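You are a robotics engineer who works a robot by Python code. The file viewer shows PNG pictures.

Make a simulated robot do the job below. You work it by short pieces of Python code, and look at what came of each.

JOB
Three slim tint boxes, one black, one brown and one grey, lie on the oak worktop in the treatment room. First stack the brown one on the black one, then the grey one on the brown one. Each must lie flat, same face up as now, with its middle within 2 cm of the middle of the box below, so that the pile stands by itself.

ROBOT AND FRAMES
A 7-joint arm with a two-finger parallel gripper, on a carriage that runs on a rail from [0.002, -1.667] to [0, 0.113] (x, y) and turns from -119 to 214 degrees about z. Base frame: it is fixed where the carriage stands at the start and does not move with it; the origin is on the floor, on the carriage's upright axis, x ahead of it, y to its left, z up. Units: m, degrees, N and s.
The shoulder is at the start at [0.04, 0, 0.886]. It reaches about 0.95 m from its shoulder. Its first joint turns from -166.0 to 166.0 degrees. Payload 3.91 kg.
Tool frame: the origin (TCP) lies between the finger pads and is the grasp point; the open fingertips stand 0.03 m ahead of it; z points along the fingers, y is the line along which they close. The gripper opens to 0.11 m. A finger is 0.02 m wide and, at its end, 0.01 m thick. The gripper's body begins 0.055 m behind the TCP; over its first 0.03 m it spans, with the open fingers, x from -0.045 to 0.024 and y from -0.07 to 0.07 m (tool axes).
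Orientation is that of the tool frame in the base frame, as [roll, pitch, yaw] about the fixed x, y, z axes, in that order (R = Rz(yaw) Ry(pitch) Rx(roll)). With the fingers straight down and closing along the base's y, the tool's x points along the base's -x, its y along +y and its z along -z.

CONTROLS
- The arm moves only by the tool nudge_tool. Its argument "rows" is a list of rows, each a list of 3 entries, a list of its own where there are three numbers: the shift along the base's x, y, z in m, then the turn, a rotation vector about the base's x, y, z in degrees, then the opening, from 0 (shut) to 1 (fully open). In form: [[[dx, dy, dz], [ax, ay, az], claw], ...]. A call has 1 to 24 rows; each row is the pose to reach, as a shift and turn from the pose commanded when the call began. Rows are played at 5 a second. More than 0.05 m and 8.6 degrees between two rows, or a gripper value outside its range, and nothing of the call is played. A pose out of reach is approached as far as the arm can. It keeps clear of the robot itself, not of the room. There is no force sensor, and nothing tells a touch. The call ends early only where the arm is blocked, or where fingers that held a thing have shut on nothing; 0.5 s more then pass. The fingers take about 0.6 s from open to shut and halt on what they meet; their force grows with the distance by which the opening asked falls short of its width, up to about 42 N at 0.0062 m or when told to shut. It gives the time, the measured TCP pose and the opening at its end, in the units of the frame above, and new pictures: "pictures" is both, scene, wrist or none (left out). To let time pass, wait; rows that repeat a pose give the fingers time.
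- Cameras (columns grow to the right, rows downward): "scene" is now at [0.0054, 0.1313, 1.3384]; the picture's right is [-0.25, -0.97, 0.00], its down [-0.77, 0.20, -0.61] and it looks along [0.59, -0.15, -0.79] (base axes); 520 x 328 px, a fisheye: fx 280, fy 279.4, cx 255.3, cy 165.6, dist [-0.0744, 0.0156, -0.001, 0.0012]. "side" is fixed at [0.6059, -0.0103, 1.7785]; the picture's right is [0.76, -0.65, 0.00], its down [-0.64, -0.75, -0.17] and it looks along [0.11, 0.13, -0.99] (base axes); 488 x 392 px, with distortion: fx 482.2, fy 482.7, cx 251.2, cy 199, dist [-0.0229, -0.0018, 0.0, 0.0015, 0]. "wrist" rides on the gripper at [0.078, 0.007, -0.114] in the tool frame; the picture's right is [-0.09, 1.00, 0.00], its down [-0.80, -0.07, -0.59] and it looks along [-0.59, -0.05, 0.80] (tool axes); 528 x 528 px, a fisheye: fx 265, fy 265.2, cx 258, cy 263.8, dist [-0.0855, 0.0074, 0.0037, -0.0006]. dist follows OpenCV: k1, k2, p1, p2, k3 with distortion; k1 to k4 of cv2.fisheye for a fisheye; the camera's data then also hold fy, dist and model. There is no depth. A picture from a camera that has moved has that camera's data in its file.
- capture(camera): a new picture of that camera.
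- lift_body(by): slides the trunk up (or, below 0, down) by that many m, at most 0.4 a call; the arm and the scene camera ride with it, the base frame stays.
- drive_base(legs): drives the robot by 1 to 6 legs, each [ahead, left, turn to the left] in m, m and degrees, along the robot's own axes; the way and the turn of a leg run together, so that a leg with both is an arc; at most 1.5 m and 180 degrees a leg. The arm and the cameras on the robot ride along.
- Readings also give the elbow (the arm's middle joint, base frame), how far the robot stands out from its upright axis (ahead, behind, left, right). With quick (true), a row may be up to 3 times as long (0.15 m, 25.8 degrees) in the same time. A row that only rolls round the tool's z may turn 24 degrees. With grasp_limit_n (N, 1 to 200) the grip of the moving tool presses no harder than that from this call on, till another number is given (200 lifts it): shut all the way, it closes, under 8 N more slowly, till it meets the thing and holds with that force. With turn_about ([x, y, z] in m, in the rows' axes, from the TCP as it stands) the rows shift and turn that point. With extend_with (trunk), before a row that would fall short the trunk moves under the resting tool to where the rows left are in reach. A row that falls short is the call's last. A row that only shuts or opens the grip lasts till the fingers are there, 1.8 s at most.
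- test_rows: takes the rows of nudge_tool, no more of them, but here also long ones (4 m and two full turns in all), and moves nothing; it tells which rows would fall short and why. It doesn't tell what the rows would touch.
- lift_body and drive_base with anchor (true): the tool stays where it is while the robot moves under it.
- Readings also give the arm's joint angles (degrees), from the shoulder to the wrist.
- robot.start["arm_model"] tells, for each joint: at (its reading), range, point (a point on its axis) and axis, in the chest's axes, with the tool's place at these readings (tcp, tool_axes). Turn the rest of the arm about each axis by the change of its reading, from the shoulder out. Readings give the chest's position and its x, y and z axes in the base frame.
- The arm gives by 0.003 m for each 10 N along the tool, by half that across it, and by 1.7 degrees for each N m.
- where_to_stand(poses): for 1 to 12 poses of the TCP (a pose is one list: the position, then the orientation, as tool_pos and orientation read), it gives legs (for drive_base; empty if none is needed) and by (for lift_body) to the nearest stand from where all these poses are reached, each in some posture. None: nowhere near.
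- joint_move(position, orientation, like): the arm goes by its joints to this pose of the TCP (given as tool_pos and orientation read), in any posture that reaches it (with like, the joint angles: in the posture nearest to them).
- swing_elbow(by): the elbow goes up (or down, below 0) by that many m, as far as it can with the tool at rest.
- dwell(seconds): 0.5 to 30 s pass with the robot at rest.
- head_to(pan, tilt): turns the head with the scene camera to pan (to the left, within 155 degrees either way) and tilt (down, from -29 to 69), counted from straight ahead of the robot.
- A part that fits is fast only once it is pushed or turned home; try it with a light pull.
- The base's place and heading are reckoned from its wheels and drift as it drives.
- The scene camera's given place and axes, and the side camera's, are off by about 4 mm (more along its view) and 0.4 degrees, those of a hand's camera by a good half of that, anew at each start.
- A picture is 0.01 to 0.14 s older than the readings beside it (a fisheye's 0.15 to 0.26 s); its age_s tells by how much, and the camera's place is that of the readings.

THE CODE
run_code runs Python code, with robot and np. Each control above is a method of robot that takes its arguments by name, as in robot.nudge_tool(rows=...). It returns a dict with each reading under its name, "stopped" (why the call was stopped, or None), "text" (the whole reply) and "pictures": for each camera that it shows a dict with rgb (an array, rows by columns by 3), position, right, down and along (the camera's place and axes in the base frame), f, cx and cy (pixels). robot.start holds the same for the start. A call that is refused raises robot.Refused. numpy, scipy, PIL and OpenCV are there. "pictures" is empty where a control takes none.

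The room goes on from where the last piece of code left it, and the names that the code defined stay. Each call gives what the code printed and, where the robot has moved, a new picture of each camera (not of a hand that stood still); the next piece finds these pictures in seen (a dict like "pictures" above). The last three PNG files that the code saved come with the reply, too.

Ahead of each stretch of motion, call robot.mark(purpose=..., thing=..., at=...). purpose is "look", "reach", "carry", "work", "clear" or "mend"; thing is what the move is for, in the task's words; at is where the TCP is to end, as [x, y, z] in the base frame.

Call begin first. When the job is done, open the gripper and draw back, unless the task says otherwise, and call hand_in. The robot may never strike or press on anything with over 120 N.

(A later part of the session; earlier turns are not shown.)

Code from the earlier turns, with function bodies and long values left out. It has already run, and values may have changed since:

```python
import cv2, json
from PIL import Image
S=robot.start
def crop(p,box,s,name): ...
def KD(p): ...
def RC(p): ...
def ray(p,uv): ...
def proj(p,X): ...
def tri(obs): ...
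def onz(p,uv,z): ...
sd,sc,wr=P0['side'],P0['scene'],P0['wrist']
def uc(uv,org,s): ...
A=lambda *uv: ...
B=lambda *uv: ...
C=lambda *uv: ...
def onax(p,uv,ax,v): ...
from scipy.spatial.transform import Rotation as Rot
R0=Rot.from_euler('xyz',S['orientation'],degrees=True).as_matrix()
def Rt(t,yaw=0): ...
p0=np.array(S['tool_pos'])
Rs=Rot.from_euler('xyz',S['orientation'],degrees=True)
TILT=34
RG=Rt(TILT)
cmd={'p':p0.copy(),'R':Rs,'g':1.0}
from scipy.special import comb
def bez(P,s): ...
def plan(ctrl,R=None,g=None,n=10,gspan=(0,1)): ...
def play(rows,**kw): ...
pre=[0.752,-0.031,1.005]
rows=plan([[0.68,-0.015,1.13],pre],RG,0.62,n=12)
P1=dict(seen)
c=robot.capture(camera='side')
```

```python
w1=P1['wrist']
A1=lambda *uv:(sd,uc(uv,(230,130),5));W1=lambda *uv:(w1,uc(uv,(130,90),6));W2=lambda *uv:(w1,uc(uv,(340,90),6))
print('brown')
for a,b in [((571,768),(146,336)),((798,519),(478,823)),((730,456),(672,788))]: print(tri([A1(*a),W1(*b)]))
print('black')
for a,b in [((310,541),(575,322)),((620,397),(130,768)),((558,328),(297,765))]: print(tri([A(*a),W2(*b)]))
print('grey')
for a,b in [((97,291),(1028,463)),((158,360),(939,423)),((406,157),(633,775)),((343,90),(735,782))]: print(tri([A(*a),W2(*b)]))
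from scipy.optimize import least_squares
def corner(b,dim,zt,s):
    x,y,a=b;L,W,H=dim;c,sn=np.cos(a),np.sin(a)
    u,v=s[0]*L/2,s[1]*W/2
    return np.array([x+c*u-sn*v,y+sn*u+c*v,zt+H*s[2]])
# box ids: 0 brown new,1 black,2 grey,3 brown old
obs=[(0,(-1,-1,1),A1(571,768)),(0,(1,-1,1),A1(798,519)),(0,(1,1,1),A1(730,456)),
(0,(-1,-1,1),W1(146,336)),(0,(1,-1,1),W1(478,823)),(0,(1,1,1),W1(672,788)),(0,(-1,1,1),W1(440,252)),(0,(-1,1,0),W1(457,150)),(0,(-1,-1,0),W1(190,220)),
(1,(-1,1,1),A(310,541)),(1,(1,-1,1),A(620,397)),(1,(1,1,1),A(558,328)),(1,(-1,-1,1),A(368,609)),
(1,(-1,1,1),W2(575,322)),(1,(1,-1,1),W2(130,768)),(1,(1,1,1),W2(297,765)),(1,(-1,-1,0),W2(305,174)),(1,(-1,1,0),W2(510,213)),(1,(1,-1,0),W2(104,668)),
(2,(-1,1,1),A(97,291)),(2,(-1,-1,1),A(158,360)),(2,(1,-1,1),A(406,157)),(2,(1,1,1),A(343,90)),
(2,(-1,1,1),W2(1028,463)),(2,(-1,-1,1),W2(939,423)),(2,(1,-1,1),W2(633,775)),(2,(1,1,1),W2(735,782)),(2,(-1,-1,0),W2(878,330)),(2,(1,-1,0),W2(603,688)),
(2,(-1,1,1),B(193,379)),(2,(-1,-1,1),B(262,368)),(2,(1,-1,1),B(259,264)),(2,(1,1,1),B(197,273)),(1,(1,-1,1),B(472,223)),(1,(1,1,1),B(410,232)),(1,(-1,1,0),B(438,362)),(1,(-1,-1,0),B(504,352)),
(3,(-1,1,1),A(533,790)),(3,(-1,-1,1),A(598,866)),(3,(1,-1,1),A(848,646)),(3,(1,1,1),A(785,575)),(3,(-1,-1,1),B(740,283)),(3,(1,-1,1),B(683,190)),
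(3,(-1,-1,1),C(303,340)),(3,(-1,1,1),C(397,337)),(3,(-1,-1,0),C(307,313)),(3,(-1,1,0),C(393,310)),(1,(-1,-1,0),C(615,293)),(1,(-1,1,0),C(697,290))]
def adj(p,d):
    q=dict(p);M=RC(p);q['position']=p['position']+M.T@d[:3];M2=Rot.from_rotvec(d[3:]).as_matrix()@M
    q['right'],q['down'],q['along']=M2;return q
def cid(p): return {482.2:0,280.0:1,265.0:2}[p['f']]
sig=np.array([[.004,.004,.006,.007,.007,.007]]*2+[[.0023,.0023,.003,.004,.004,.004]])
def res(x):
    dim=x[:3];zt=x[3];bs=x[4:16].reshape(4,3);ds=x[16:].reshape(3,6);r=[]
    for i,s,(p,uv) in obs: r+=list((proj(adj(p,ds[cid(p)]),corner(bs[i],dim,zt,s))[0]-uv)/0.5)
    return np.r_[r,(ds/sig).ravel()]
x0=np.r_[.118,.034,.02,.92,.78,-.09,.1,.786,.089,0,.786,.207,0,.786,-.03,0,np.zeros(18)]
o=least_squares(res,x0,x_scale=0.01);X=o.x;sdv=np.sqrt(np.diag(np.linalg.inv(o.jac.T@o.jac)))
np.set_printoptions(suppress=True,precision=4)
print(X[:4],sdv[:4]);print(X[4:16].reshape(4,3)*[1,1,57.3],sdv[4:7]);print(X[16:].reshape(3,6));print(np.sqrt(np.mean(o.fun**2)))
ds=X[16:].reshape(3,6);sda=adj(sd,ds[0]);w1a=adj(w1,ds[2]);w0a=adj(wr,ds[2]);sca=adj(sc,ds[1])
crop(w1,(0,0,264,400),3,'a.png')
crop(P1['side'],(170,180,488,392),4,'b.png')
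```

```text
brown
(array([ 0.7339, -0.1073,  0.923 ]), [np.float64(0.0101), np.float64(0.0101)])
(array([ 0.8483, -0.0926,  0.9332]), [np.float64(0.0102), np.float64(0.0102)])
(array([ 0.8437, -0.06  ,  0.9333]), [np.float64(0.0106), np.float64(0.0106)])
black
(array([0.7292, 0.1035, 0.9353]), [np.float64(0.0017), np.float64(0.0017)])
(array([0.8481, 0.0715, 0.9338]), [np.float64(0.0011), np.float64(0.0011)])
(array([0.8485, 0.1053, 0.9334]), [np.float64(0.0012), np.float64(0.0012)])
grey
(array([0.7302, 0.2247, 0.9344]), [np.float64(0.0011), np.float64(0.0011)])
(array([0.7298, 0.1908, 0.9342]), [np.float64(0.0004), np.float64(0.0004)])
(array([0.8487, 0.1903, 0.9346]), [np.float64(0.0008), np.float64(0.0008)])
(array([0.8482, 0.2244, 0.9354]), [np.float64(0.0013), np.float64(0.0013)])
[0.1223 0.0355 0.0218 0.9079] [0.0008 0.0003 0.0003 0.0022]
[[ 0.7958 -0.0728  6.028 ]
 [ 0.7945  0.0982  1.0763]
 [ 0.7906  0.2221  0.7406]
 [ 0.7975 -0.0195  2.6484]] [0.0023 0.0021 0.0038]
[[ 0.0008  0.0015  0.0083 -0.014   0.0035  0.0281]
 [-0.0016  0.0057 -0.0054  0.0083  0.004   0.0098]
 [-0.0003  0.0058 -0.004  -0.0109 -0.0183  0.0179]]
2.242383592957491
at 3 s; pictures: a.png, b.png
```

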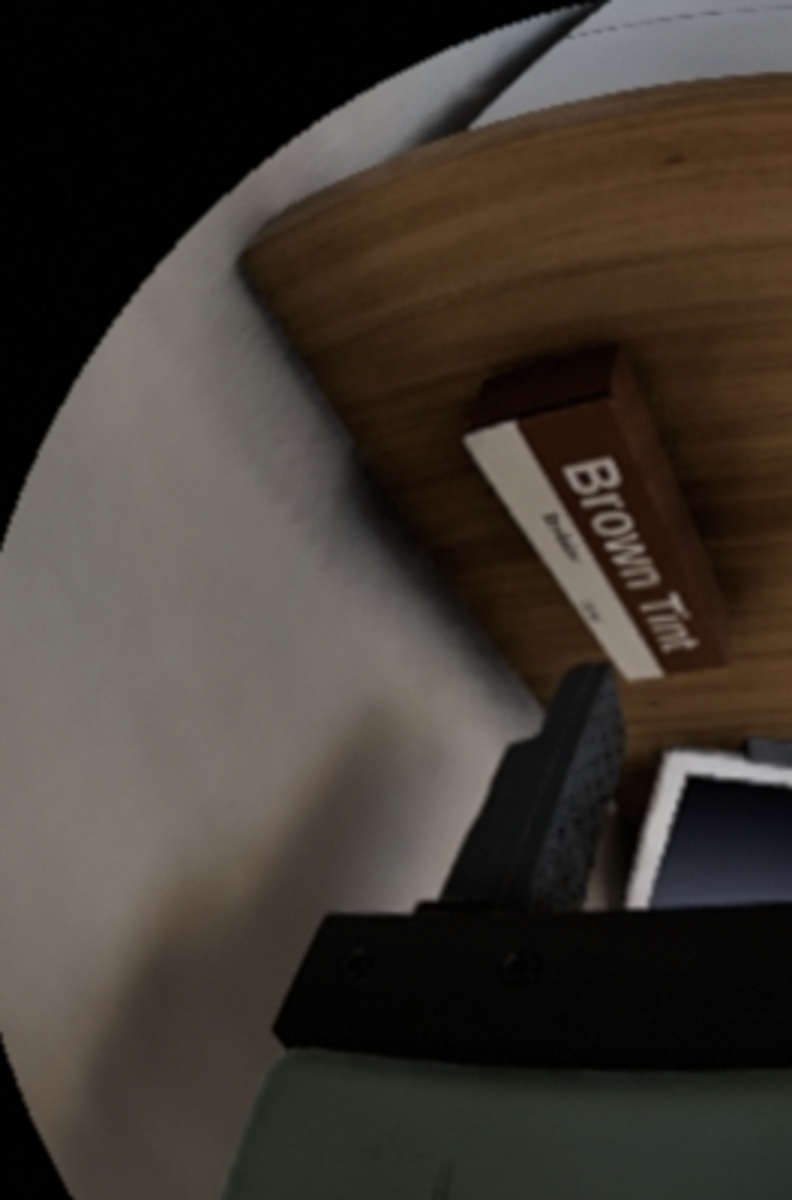

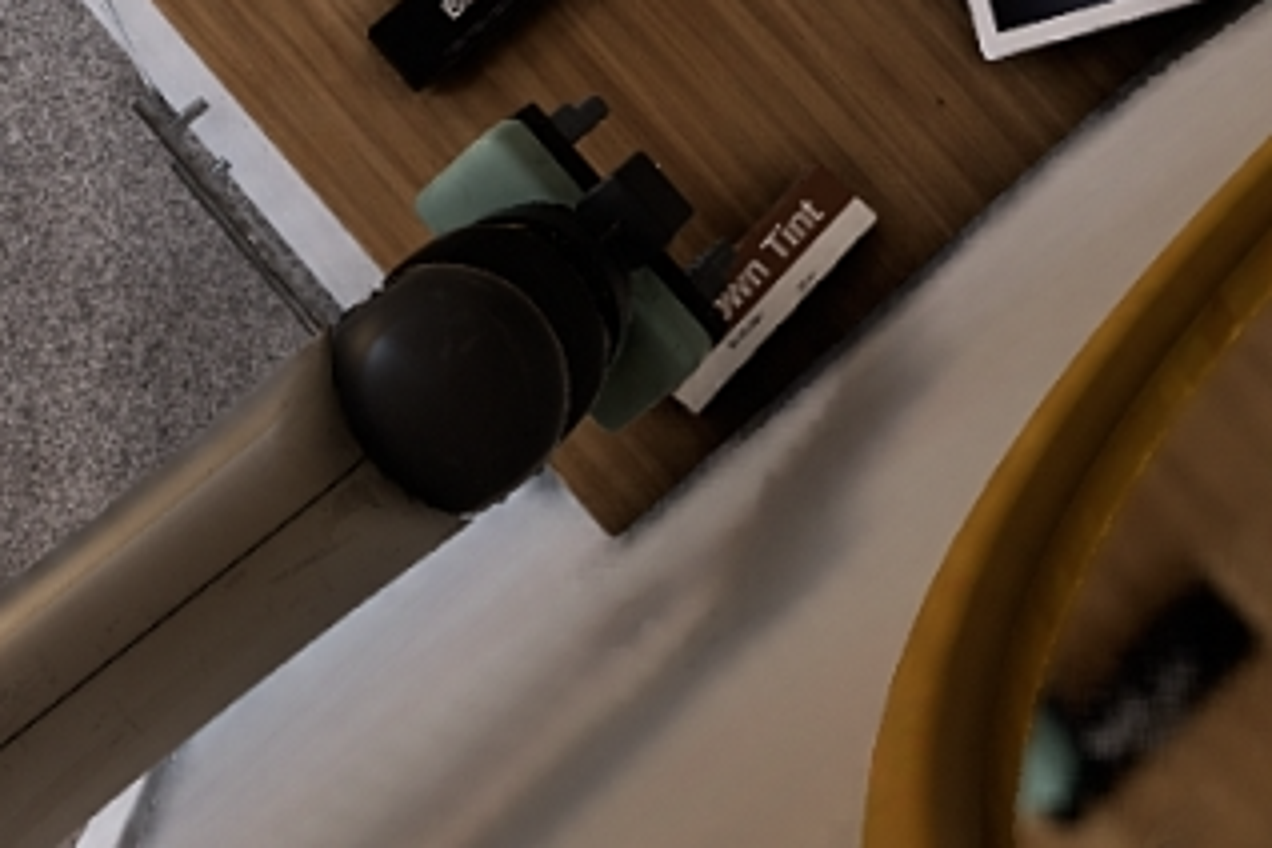

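```python
P2={}
for n in('side','wrist','scene'):
    c=robot.capture(camera=n);P2[n]=c['pictures'][n];print({k:v for k,v in c.items() if k!='pictures'},P2[n]['age_s'])
crop(P2['side'],(230,130,430,330),5,'a.png')
crop(P2['wrist'],(100,90,260,250),6,'b.png')
crop(P2['scene'],(130,0,310,110),6,'c.png')
```

```text
{'stopped': None, 'text': 'taken', 'taken': ''} 0.023
{'stopped': None, 'text': 'taken', 'taken': ''} 0.169
{'stopped': None, 'text': 'taken', 'taken': ''} 0.184
at 3 s; pictures: a.png, b.png, c.png
```

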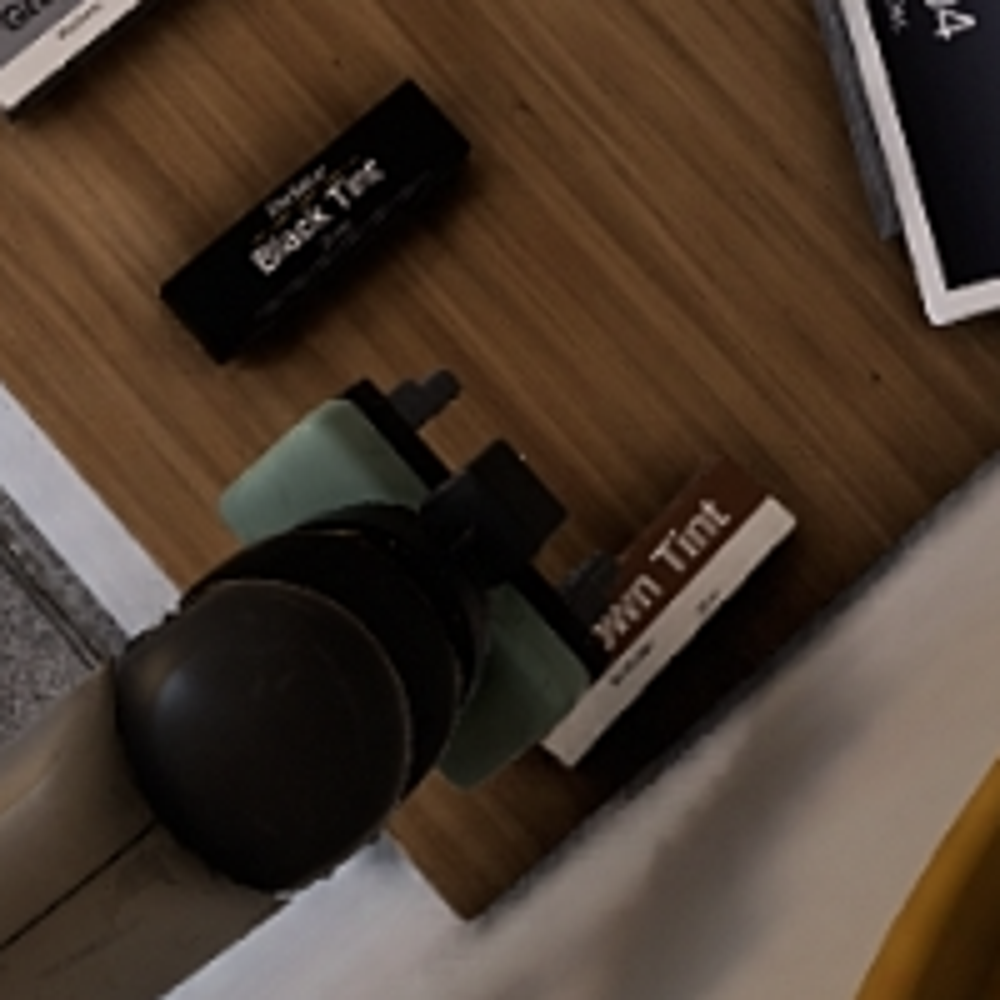

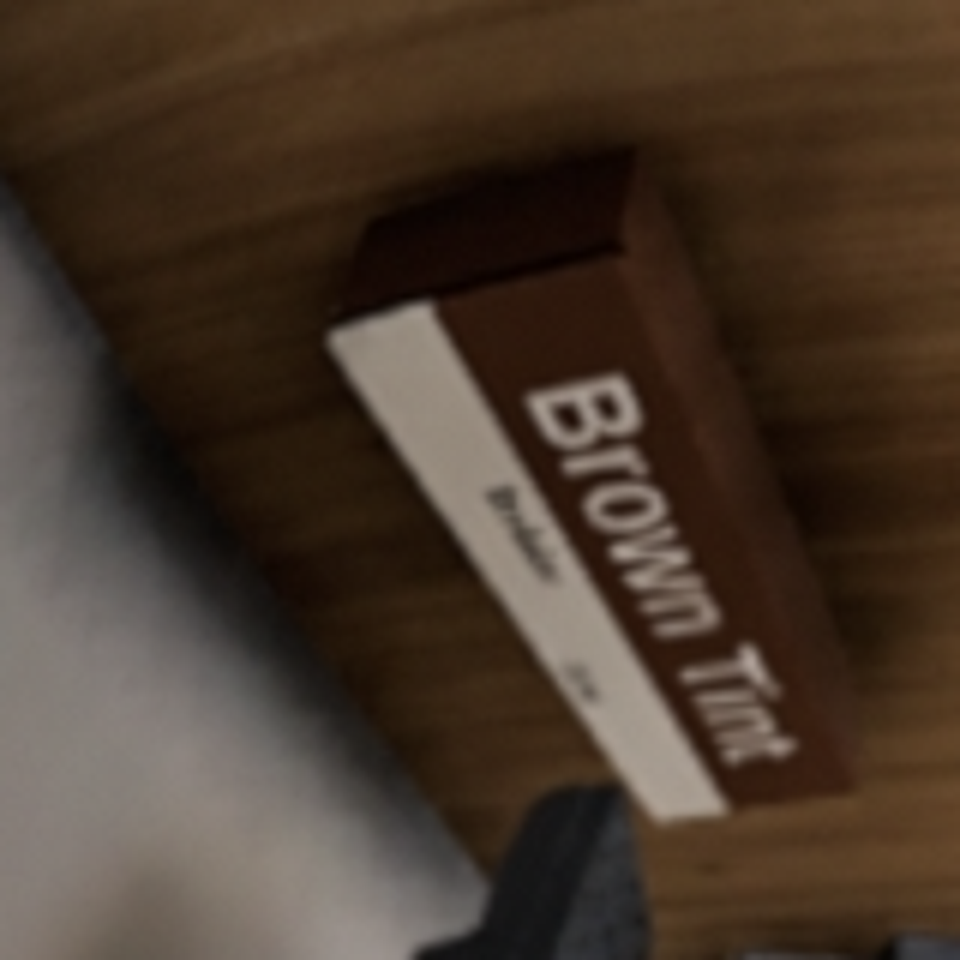

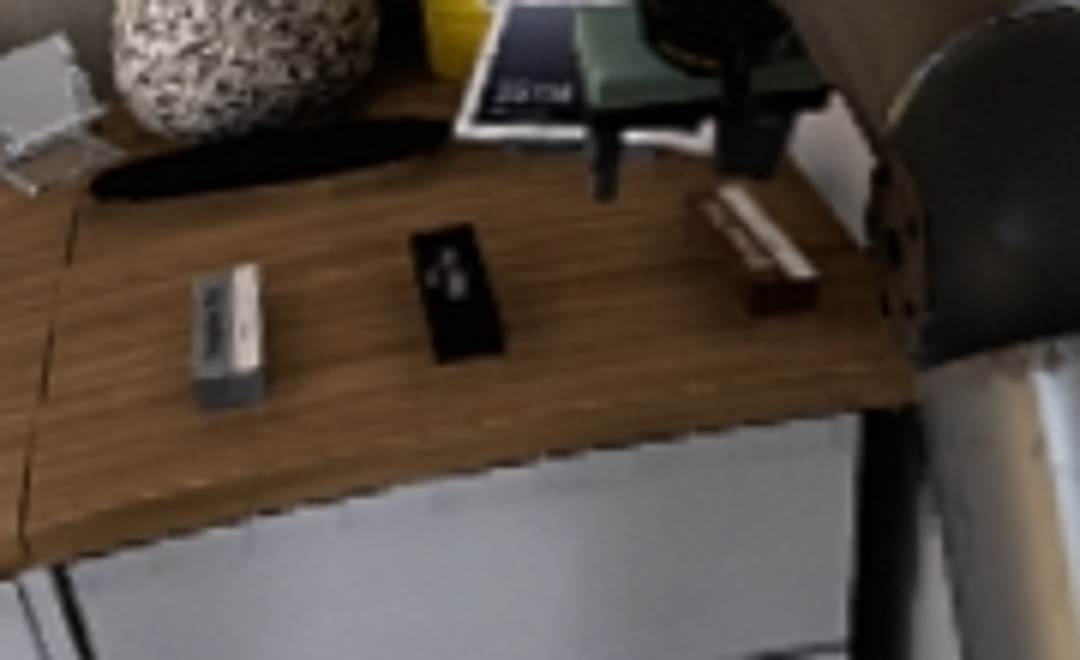

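```python
r=robot.dwell(seconds=1.0);print(r['text'])
```

```text
t: 4.2
tool_pos: [0.7526, -0.032, 1.0045]
orientation: [-179.9, 33.9, -179.7]
finger_gap: 0.0681
joint angles: [3.1, 32.9, 0.3, 64.7, 2.0, 48.7, -3.9]
elbow: [0.2767, -0.013, 1.1865]
trunk travel left (down, up): [-0.331, 0.259]
robot x, y, heading: [0.0007, -0.0001, 0.1]
stands out: [0.778, 0.209, 0.324, 1.877]
chest position: [0.0, 0.0009, 0.8861]
chest axes: [[1.0, 0.0, 0.0], [0.0, 1.0, 0.0], [0.0, 0.0, 1.0]]
head pan, tilt: [-14.4, 52.6]
at 4 s; pictures: scene, wrist, side
```

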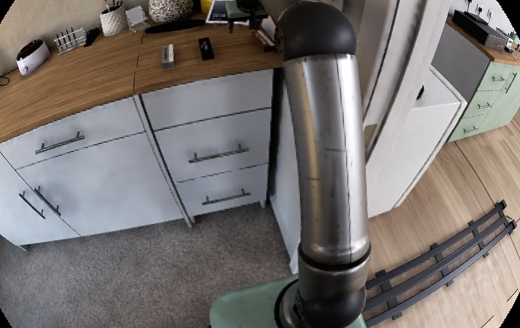

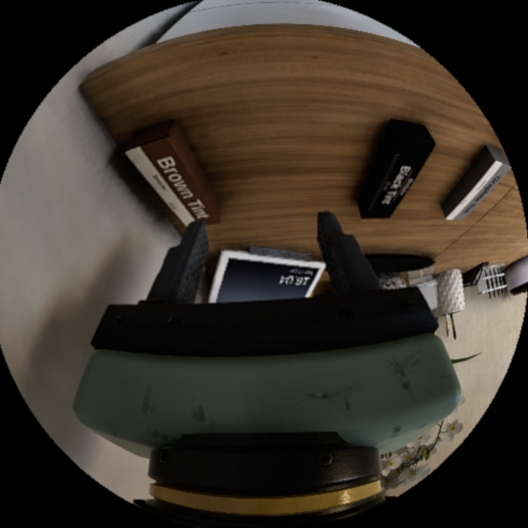

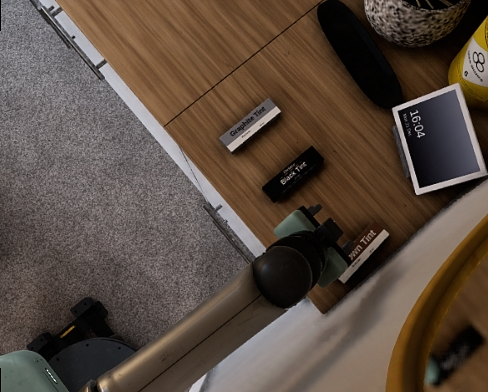

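```python
P3=dict(seen);w3=P3['wrist']
def cropg(p,box,s,name,g=0.6):
    a=(255*(np.array(p['rgb'])/255.)**g).astype(np.uint8)
    im=Image.fromarray(a).crop(box);im=im.resize((im.width*s,im.height*s),Image.BICUBIC); im.save(name)
cropg(P3['side'],(260,190,410,330),7,'a.png')
cropg(w3,(70,70,240,250),6,'b.png')
cropg(P3['scene'],(200,0,300,80),10,'c.png')
```

```text
at 4 s; pictures: a.png, b.png, c.png
```

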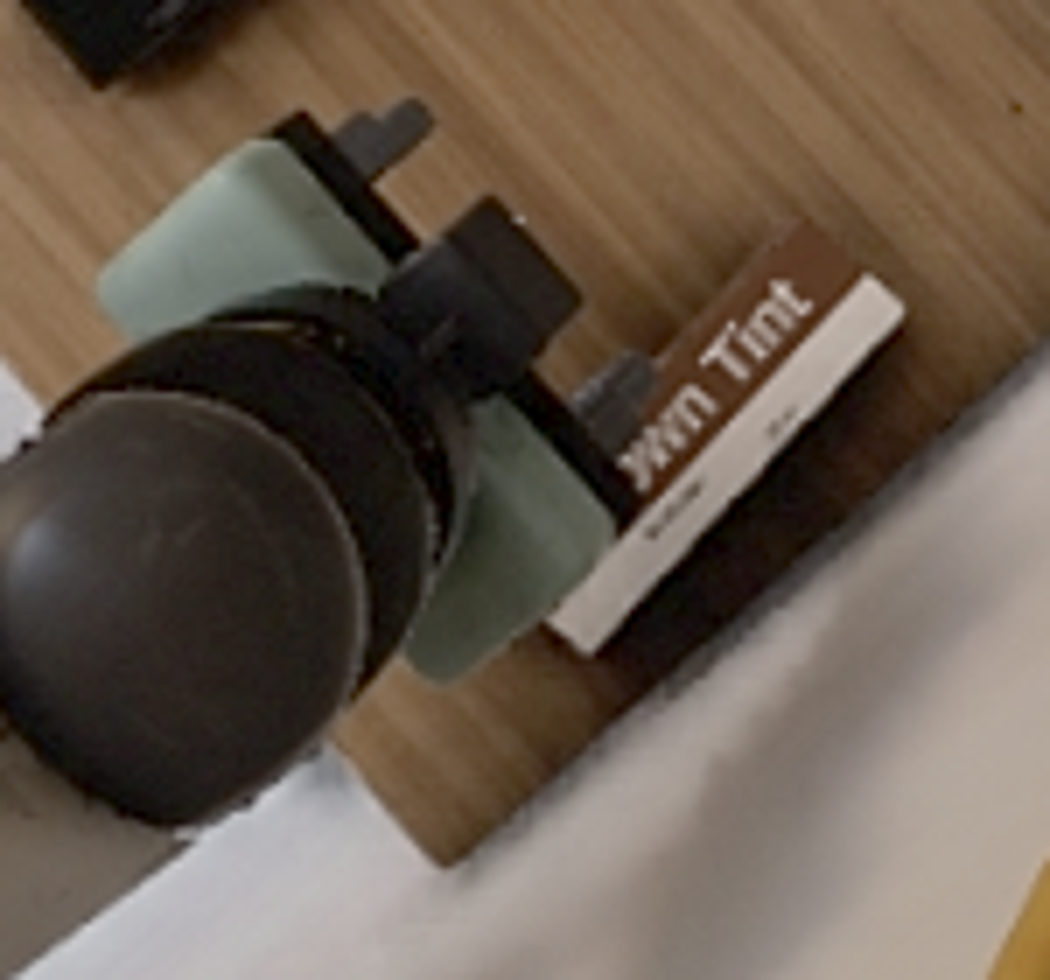

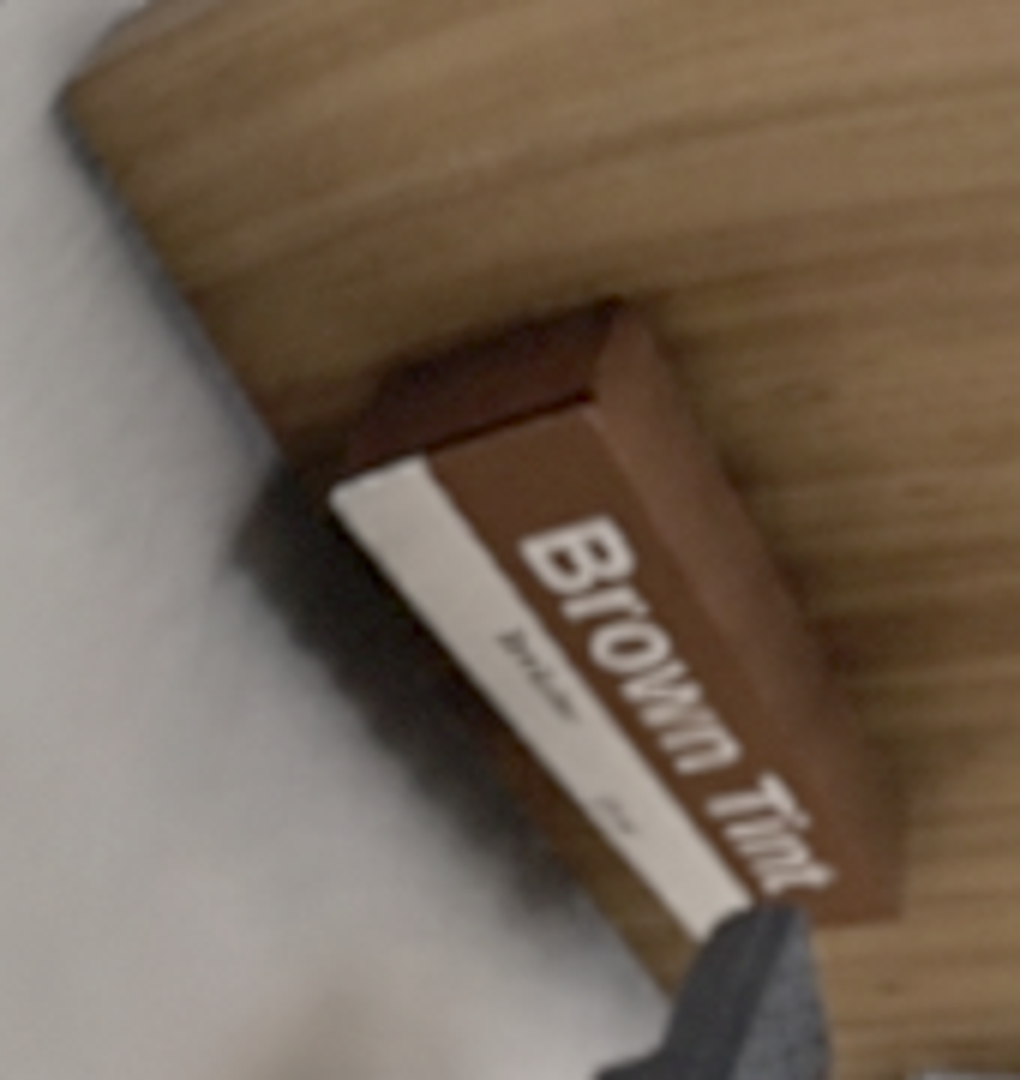

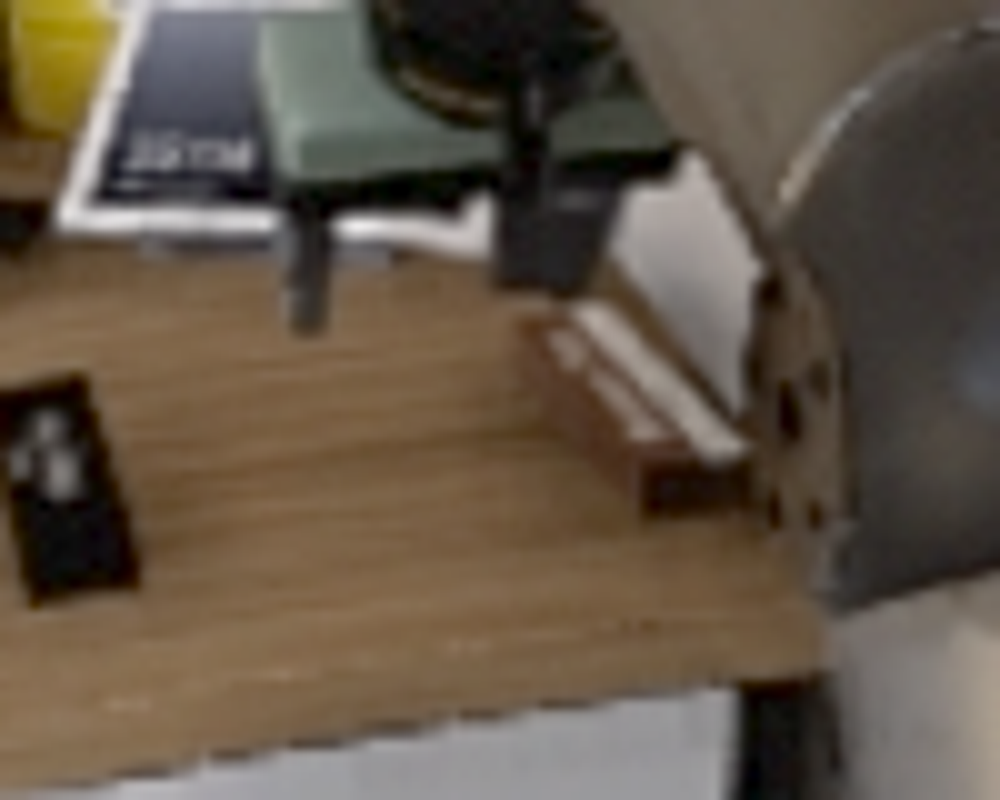

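```python
A3=lambda *uv:(sd,uc(uv,(260,190),7));W3=lambda *uv:(w3,uc(uv,(70,70),6));B3=lambda *uv:(sc,uc(uv,(200,0),10))
obs=[o_ for o_ in obs if o_[0]!=0]+[(0,(-1,-1,1),A3(589,657)),(0,(1,-1,1),A3(907,308)),(0,(1,1,1),A3(805,216)),
(0,(-1,-1,1),W3(328,495)),(0,(-1,1,1),W3(590,399)),(0,(-1,1,0),W3(622,300)),(0,(1,1,1),W3(897,918)),(0,(-1,-1,0),W3(395,377))]
o=least_squares(res,x0,x_scale=0.01);X=o.x;sdv=np.sqrt(np.diag(np.linalg.inv(o.jac.T@o.jac)))
print(X[:4],sdv[:4]);print(X[4:16].reshape(4,3)*[1,1,57.3],sdv[4:7]);print(X[16:].reshape(3,6));print(np.sqrt(np.mean(o.fun**2)))
ds=X[16:].reshape(3,6)
def J(pu): return (adj(pu[0],ds[cid(pu[0])]),pu[1])
zt=X[3]
print('edge side',[onz(*J(a),zt) for a in (A3(447,868),A3(600,735),A3(820,550),A3(1045,340),(sd,(487,180)))])
print('edge wrist',[onz(*J(a),zt) for a in (W3(62,103),W3(190,305),W3(275,438),W3(590,895),W3(675,1005))])
print('front edge',[onz(*J(a),zt) for a in ((sd,(164,126)),(sd,(57,0)),(sd,(293,280)))])
# hand outline in tool frame
Rn=Rot.from_euler('xyz',r['orientation'],degrees=True).as_matrix();pn=np.array(r['tool_pos'])
for nm,uv in [('blk L',(302,112)),('blk R',(640,502)),('grn L front',(262,138)),('grn R front',(617,535)),('grn L back',(97,290)),('grn R back',(440,688)),('bump L',(490,196)),('bump R',(583,300)),('fin L tip out',(412,97)),('fin L tip in',(437,125)),('fin L step',(358,112)),('wrist L',(130,352)),('wrist R',(395,660))]:
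    o_,d=ray(*J(A3(*uv)));o_=Rn.T@(o_-pn);d=Rn.T@d
    print(nm,[(o_+d*(x-o_[0])/d[0]).round(4) for x in (-0.045,-0.024,-0.01,0.0)])
```

```text
[0.1189 0.0336 0.02   0.9126] [0.0008 0.0003 0.0003 0.0022]
[[ 0.7881 -0.0935  5.3723]
 [ 0.7914  0.0875  0.3017]
 [ 0.7908  0.2074  0.1066]
 [ 0.7923 -0.0325  0.2268]] [0.0023 0.0022 0.0047]
[[ 0.0017 -0.0005 -0.0002  0.0002 -0.0016  0.0029]
 [-0.0003  0.0012  0.001   0.0078 -0.0024 -0.0019]
 [ 0.0001  0.0003  0.0003  0.0007  0.0001  0.0076]]
0.8440163467468373
edge side [array([ 0.6709, -0.1349,  0.9126]), array([ 0.7221, -0.1354,  0.9126]), array([ 0.7959, -0.1374,  0.9126]), array([ 0.8765, -0.1356,  0.9126]), array([ 1.0609, -0.1512,  0.9126])]
edge wrist [array([ 0.6712, -0.1358,  0.9126]), array([ 0.7082, -0.1348,  0.9126]), array([ 0.7346, -0.1346,  0.9126]), array([ 0.8614, -0.1345,  0.9126]), array([ 0.9101, -0.1337,  0.9126])]
front edge [array([0.6705, 0.3139, 0.9126]), array([0.6697, 0.6562, 0.9126]), array([ 0.6683, -0.0566,  0.9126])]
blk L [array([-0.045 ,  0.0542, -0.1045]), array([-0.024 ,  0.0569, -0.0557]), array([-0.01  ,  0.0587, -0.0232]), array([0.  , 0.06, 0.  ])]
blk R [array([-0.045 , -0.046 , -0.1066]), array([-0.024 , -0.0512, -0.058 ]), array([-0.01  , -0.0547, -0.0256]), array([ 0.    , -0.0572, -0.0024])]
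grn L front [array([-0.045 ,  0.0545, -0.1275]), array([-0.024 ,  0.0572, -0.0805]), array([-0.01  ,  0.059 , -0.0492]), array([ 0.    ,  0.0602, -0.0268])]
grn R front [array([-0.045 , -0.0462, -0.1252]), array([-0.024 , -0.0514, -0.0781]), array([-0.01  , -0.0549, -0.0467]), array([-0.    , -0.0574, -0.0242])]
grn L back [array([-0.045 ,  0.049 , -0.2199]), array([-0.024 ,  0.0513, -0.1802]), array([-0.01  ,  0.0528, -0.1537]), array([ 0.    ,  0.0539, -0.1348])]
grn R back [array([-0.045 , -0.0376, -0.2201]), array([-0.024 , -0.0421, -0.1804]), array([-0.01  , -0.0452, -0.1539]), array([ 0.    , -0.0474, -0.135 ])]
bump L [array([-0.045 ,  0.0173, -0.0594]), array([-0.024 ,  0.0171, -0.0071]), array([-0.01  ,  0.0169,  0.0278]), array([0.    , 0.0168, 0.0527])]
bump R [array([-0.045 , -0.0114, -0.0591]), array([-0.024 , -0.0139, -0.0068]), array([-0.01  , -0.0156,  0.0281]), array([ 0.    , -0.0168,  0.0531])]
fin L tip out [array([-0.045 ,  0.0437, -0.0553]), array([-0.024 ,  0.0455, -0.0026]), array([-0.01  ,  0.0467,  0.0325]), array([0.    , 0.0476, 0.0575])]
fin L tip in [array([-0.045 ,  0.0358, -0.0552]), array([-0.024 ,  0.037 , -0.0026]), array([-0.01  ,  0.0378,  0.0325]), array([0.    , 0.0384, 0.0576])]
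fin L step [array([-0.045 ,  0.0477, -0.0829]), array([-0.024 ,  0.0499, -0.0324]), array([-0.01  ,  0.0513,  0.0012]), array([0.    , 0.0524, 0.0253])]
wrist L [array([-0.045 ,  0.0374, -0.2254]), array([-0.024 ,  0.0388, -0.1861]), array([-0.01  ,  0.0397, -0.16  ]), array([ 0.    ,  0.0403, -0.1413])]
wrist R [array([-0.045 , -0.0289, -0.2256]), array([-0.024 , -0.0328, -0.1863]), array([-0.01  , -0.0354, -0.1602]), array([ 0.    , -0.0373, -0.1415])]
at 4 s; pictures: none, as the robot has not moved
```

```python
cropg(w3,(80,195,270,365),6,'a.png',0.5)
cropg(w3,(270,195,460,365),6,'b.png',0.5)
cropg(wr,(70,190,460,370),3,'c.png',0.5)
print('floor/wall',[onz(*J(a),0) for a in ((sd,(219,358)),(sd,(292,294)),(wr,(229,95)),(wr,(235,152)),(sc,(180+272/3,602/3)),(sc,(180+328/3,785/3)))])
```

```text
floor/wall [array([ 0.3522, -0.1412,  0.    ]), array([ 0.6968, -0.14  ,  0.    ]), array([ 0.3864, -0.1335,  0.    ]), array([ 0.7027, -0.135 ,  0.    ]), array([ 0.7234, -0.1431,  0.    ]), array([ 0.3573, -0.1353,  0.    ])]
at 4 s; pictures: a.png, b.png, c.png
```

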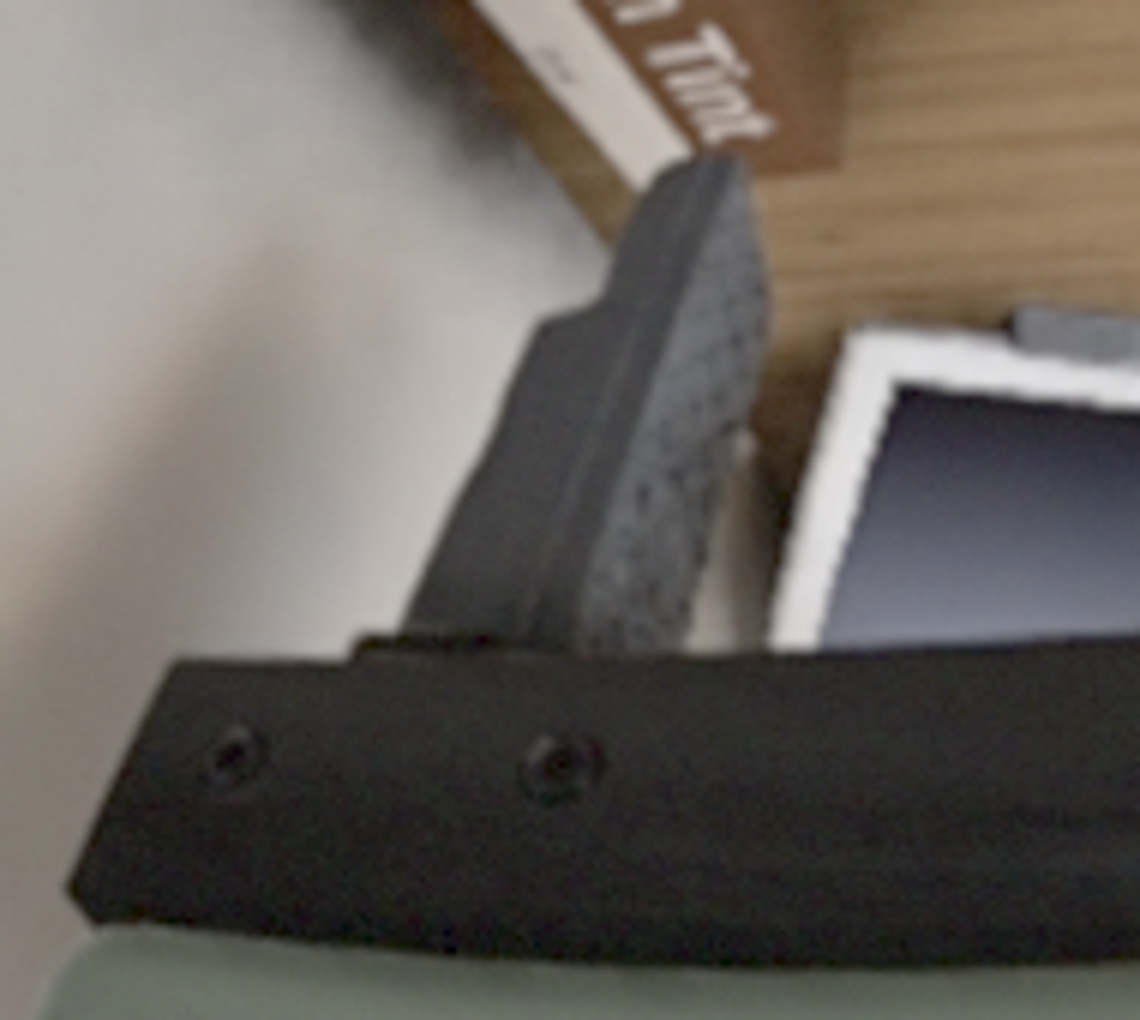

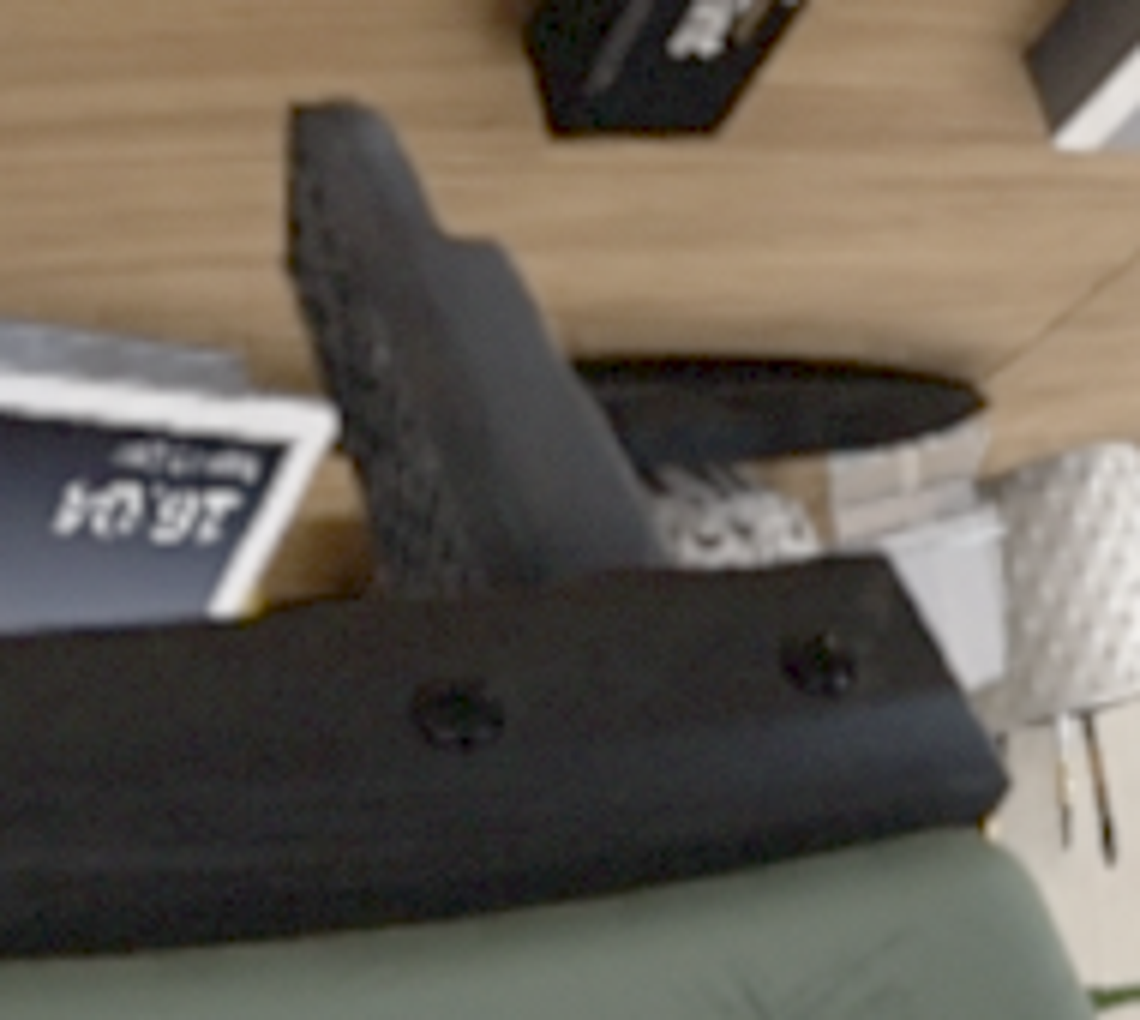

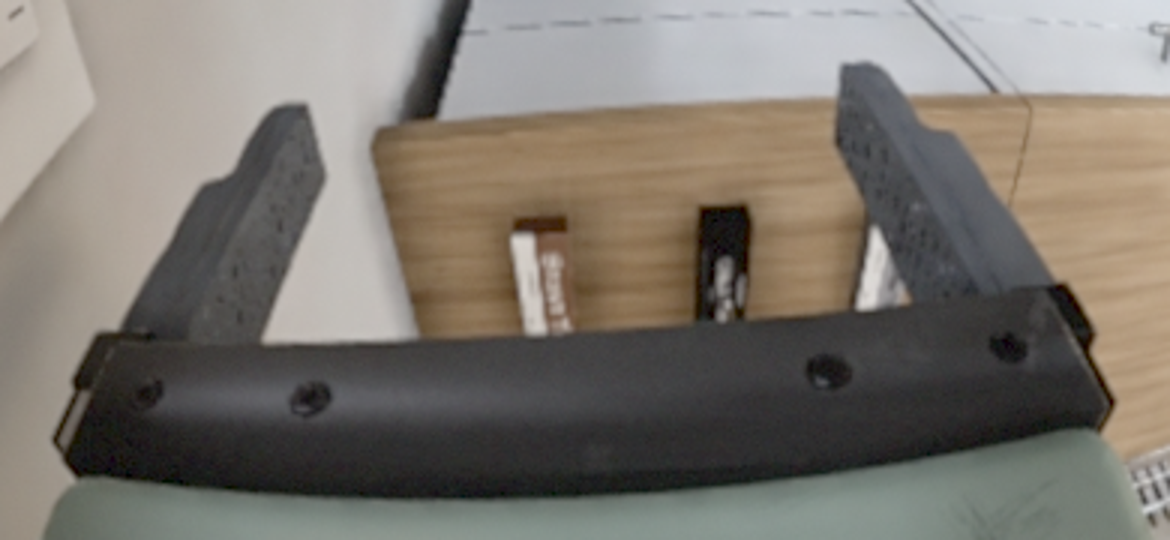

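```python
WL=lambda *uv:(w3,uc(uv,(80,195),6));WR=lambda *uv:(w3,uc(uv,(270,195),6));W0=lambda *uv:(wr,uc(uv,(70,190),3))
h=0.0681/2
hand=[((pn,Rn),(0.01,-h,.03),WL(743,153)),((pn,Rn),(-0.01,-h,.03),WL(774,312)),((pn,Rn),(0.01,h,.03),WR(291,103)),((pn,Rn),(-0.01,h,.03),WR(286,267)),
((p0,R0),(0.01,-.055,.03),W0(305,102)),((p0,R0),(-0.01,-.055,.03),W0(327,177)),((p0,R0),(0.01,.055,.03),W0(840,63)),((p0,R0),(-0.01,.055,.03),W0(835,142)),
((pn,Rn),(-0.01,h,.03),A3(437,125))]
sym=[(WL(232,758),WR(820,665)),(WL(560,768),WR(458,714)),(WL(175,660),WR(886,556)),(WL(66,888),WR(1010,785))]
def res2(x):
    r_=list(res(x[:34]));d=x[16:34].reshape(3,6)
    for (pp,RR),q,(p,uv) in hand: r_+=list((proj(adj(p,d[cid(p)]),pp+RR@np.array(q))[0]-uv)/0.7)
    Q=x[34:46].reshape(4,3)
    for q,(a,b) in zip(Q,sym):
        for sg,(p,uv) in ((-1,a),(1,b)): r_+=list((proj(adj(p,d[2]),pn+Rn@(q*[1,sg,1]))[0]-uv)/0.7)
        r_.append((q[0]-0.024)/0.002)
    for q,(a,b) in zip(x[46:52].reshape(2,3),[(A3(640,502),A3(302,112)),(A3(583,300),A3(490,196))]):
        for sg,(p,uv) in ((-1,a),(1,b)): r_+=list((proj(adj(p,d[0]),pn+Rn@(q*[1,sg,1]))[0]-uv)/0.5)
    r_+= [(x[46]+.024)/.002,(x[49]+.045)/.002]
    return np.array(r_)
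x1=np.r_[X,.024,.048,-.065,.024,.027,-.065,.024,.054,-.06,.024,.054,-.075,-.024,.054,-.057,-.045,.014,-.058]
o2=least_squares(res2,x1,x_scale=0.01);X2=o2.x;sdv=np.sqrt(np.diag(np.linalg.inv(o2.jac.T@o2.jac)))
print(X2[:4],sdv[:4]);print(X2[4:16].reshape(4,3)*[1,1,57.3],sdv[4:7]);print(X2[16:34].reshape(3,6));print(X2[34:].reshape(-1,3));print(np.sqrt(np.mean(o2.fun**2)))
ds=X2[16:34].reshape(3,6);zt=X2[3]
print('edge side',[onz(*J(a),zt) for a in (A3(447,868),A3(600,735),A3(820,550),A3(1045,340))])
print('edge wrist',[onz(*J(a),zt) for a in (W3(62,103),W3(190,305),W3(275,438),W3(590,895),W3(675,1005))])
print('floor/wall',[onz(*J(a),0) for a in ((sd,(219,358)),(sd,(292,294)),(wr,(229,95)),(wr,(235,152)),(sc,(180+272/3,602/3)),(sc,(180+328/3,785/3)))])
for nm,a in [('tip out',WL(655,175)),('step in',WL(603,300)),('step',WL(540,322)),('mid',WL(485,460)),('root',WL(402,632)),('slider',WL(357,638)),('R step',WR(497,243)),('R root',WR(670,560))]:
    o_,d=ray(*J(a));o_=Rn.T@(o_-pn);d=Rn.T@d
    print(nm,[(o_+d*(x-o_[0])/d[0]).round(4) for x in (0.01,0.013,0.02)])
for nm,a in [('slider',W0(97,334)),('slider',W0(73,385)),('slider R',W0(1067,285)),('root',W0(120,330)),('step',W0(203,184))]:
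    o_,d=ray(*J(a));o_=R0.T@(o_-p0);d=R0.T@d
    print(nm,[(o_+d*(x-o_[0])/d[0]).round(4) for x in (0.01,0.013,0.02)])
```

```text
[0.1195 0.0336 0.0201 0.9095] [0.0007 0.0003 0.0003 0.0008]
[[ 0.7894 -0.0964  5.273 ]
 [ 0.7928  0.0849  0.3979]
 [ 0.7923  0.2053  0.214 ]
 [ 0.7933 -0.0353  0.0378]] [0.001  0.0004 0.0043]
[[ 0.0029  0.0023 -0.     -0.0011 -0.003   0.0021]
 [ 0.0008  0.0018  0.0017  0.0088 -0.0038 -0.0026]
 [-0.0038 -0.0026  0.0025  0.0039 -0.0031  0.0047]]
[[ 0.0226  0.0457 -0.0623]
 [ 0.0227  0.025  -0.0623]
 [ 0.022   0.0543 -0.0542]
 [ 0.0226  0.0539 -0.0725]
 [-0.024   0.0541 -0.0562]
 [-0.0449  0.0144 -0.0583]]
0.9787644888963261
edge side [array([ 0.6716, -0.138 ,  0.9095]), array([ 0.723 , -0.1385,  0.9095]), array([ 0.797 , -0.1406,  0.9095]), array([ 0.8779, -0.1389,  0.9095])]
edge wrist [array([ 0.6725, -0.1383,  0.9095]), array([ 0.7093, -0.1373,  0.9095]), array([ 0.7357, -0.1372,  0.9095]), array([ 0.8627, -0.1372,  0.9095]), array([ 0.9117, -0.1365,  0.9095])]
floor/wall [array([ 0.3544, -0.1434,  0.    ]), array([ 0.6989, -0.1426,  0.    ]), array([ 0.3898, -0.1315,  0.    ]), array([ 0.7054, -0.1332,  0.    ]), array([ 0.7202, -0.1455, -0.    ]), array([ 0.3547, -0.1372,  0.    ])]
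tip out [array([ 0.01  , -0.0425,  0.0255]), array([ 0.013 , -0.0404,  0.0195]), array([ 0.02  , -0.0355,  0.0054])]
step in [array([ 0.01  , -0.0419,  0.0023]), array([ 0.013 , -0.0398, -0.0027]), array([ 0.02  , -0.035 , -0.0143])]
step [array([ 0.01  , -0.0472, -0.0004]), array([ 0.013 , -0.0449, -0.0052]), array([ 0.02  , -0.0396, -0.0166])]
mid [array([ 0.01  , -0.0464, -0.0198]), array([ 0.013 , -0.0441, -0.0238]), array([ 0.02  , -0.0388, -0.0332])]
root [array([ 0.01  , -0.0472, -0.0389]), array([ 0.013 , -0.0449, -0.0421]), array([ 0.02  , -0.0395, -0.0495])]
slider [array([ 0.01  , -0.0508, -0.0395]), array([ 0.013 , -0.0483, -0.0426]), array([ 0.02  , -0.0426, -0.0499])]
R step [array([0.01  , 0.0472, 0.0003]), array([ 0.013 ,  0.0453, -0.0046]), array([ 0.02  ,  0.041 , -0.0161])]
R root [array([ 0.01  ,  0.0479, -0.0402]), array([ 0.013 ,  0.046 , -0.0433]), array([ 0.02  ,  0.0415, -0.0506])]
slider [array([ 0.01  , -0.0742, -0.0384]), array([ 0.013 , -0.0709, -0.0415]), array([ 0.02  , -0.063 , -0.0487])]
slider [array([ 0.01  , -0.0738, -0.0491]), array([ 0.013 , -0.0705, -0.0518]), array([ 0.02  , -0.0627, -0.0579])]
slider R [array([ 0.01  ,  0.0696, -0.0403]), array([ 0.013 ,  0.0667, -0.0433]), array([ 0.02  ,  0.0599, -0.0504])]
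root [array([ 0.01  , -0.0698, -0.0374]), array([ 0.013 , -0.0666, -0.0406]), array([ 0.02  , -0.0592, -0.0479])]
step [array([ 0.01  , -0.0695,  0.0013]), array([ 0.013 , -0.0663, -0.0035]), array([ 0.02  , -0.0589, -0.0148])]
at 4 s; pictures: none, as the robot has not moved
```

```python
rows=plan([[0.756,-0.075,0.992],[0.765,-0.0772,0.970]],Rt(TILT,-2),0.72,n=7,gspan=(0,0.7))
print(robot.test_rows(rows=rows)['text'])
robot.mark(purpose='reach',thing='brown tint box',at=[0.778,-0.079,0.944])
r4=play(rows)
```

```text
every row is in reach
t: 6.1
tool_pos: [0.7655, -0.0777, 0.9706]
orientation: [-179.8, 34.1, 178.0]
finger_gap: 0.0782
joint angles: [6.9, 36.1, 0.3, 64.7, 3.4, 45.1, -6.4]
elbow: [0.2942, -0.0305, 1.1723]
joints allow a turn about the tool's z of: [200.0, -190.0]
trunk travel left (down, up): [-0.331, 0.259]
robot x, y, heading: [0.0007, -0.0001, 0.1]
stands out: [0.793, 0.209, 0.324, 1.877]
chest position: [0.0, 0.0009, 0.8861]
chest axes: [[1.0, 0.0, 0.0], [0.0, 1.0, 0.0], [0.0, 0.0, 1.0]]
head pan, tilt: [-14.4, 52.6]
cmd [ 0.765  -0.0772  0.97  ] stopped None
at 6 s; pictures: scene, wrist, side
```

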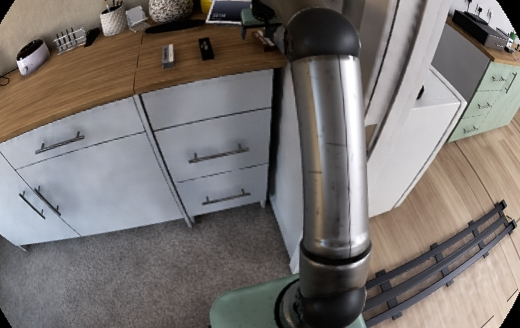

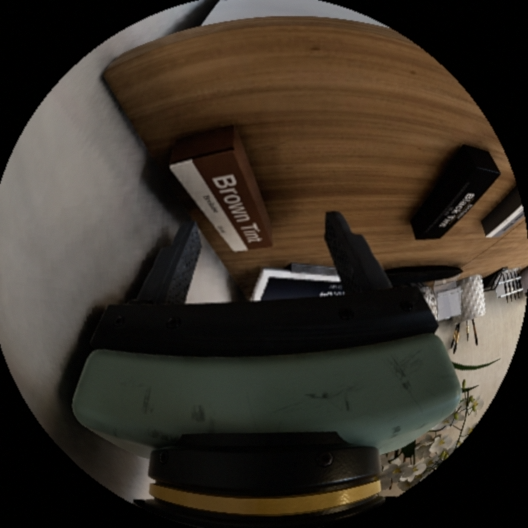

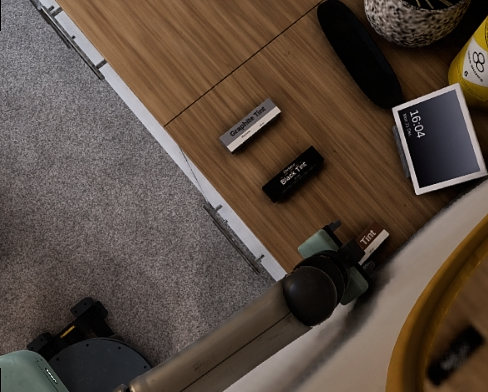

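```python
P4=dict(seen)
def overlay(p,boxes,box,s,name,g=0.55):
    q=adj(p,ds[cid(p)]);a=(255*(np.array(p['rgb'])/255.)**g).astype(np.uint8)
    im=Image.fromarray(a).crop(box);im=np.array(im.resize((im.width*s,im.height*s),Image.BICUBIC))
    for b,z in boxes:
        for sx in(-1,1):
            for sy in(-1,1):
                for sz in(0,1):
                    uv=(proj(q,corner(b,X2[:3],z,(sx,sy,sz)))[0]-box[:2]+.5)*s-.5
                    cv2.circle(im,tuple(int(round(v)) for v in uv),4,(0,255,0) if sz else (255,60,60),1)
    Image.fromarray(im).save(name)
bs=X2[4:16].reshape(4,3)
overlay(P4['wrist'],[(bs[0],zt)],(130,100,310,280),6,'a.png')
overlay(P4['wrist'],[(bs[1],zt),(bs[2],zt)],(390,120,528,260),6,'b.png')
overlay(P4['side'],[(bs[0],zt)],(270,200,410,340),6,'c.png')
```

```text
at 6 s; pictures: a.png, b.png, c.png
```

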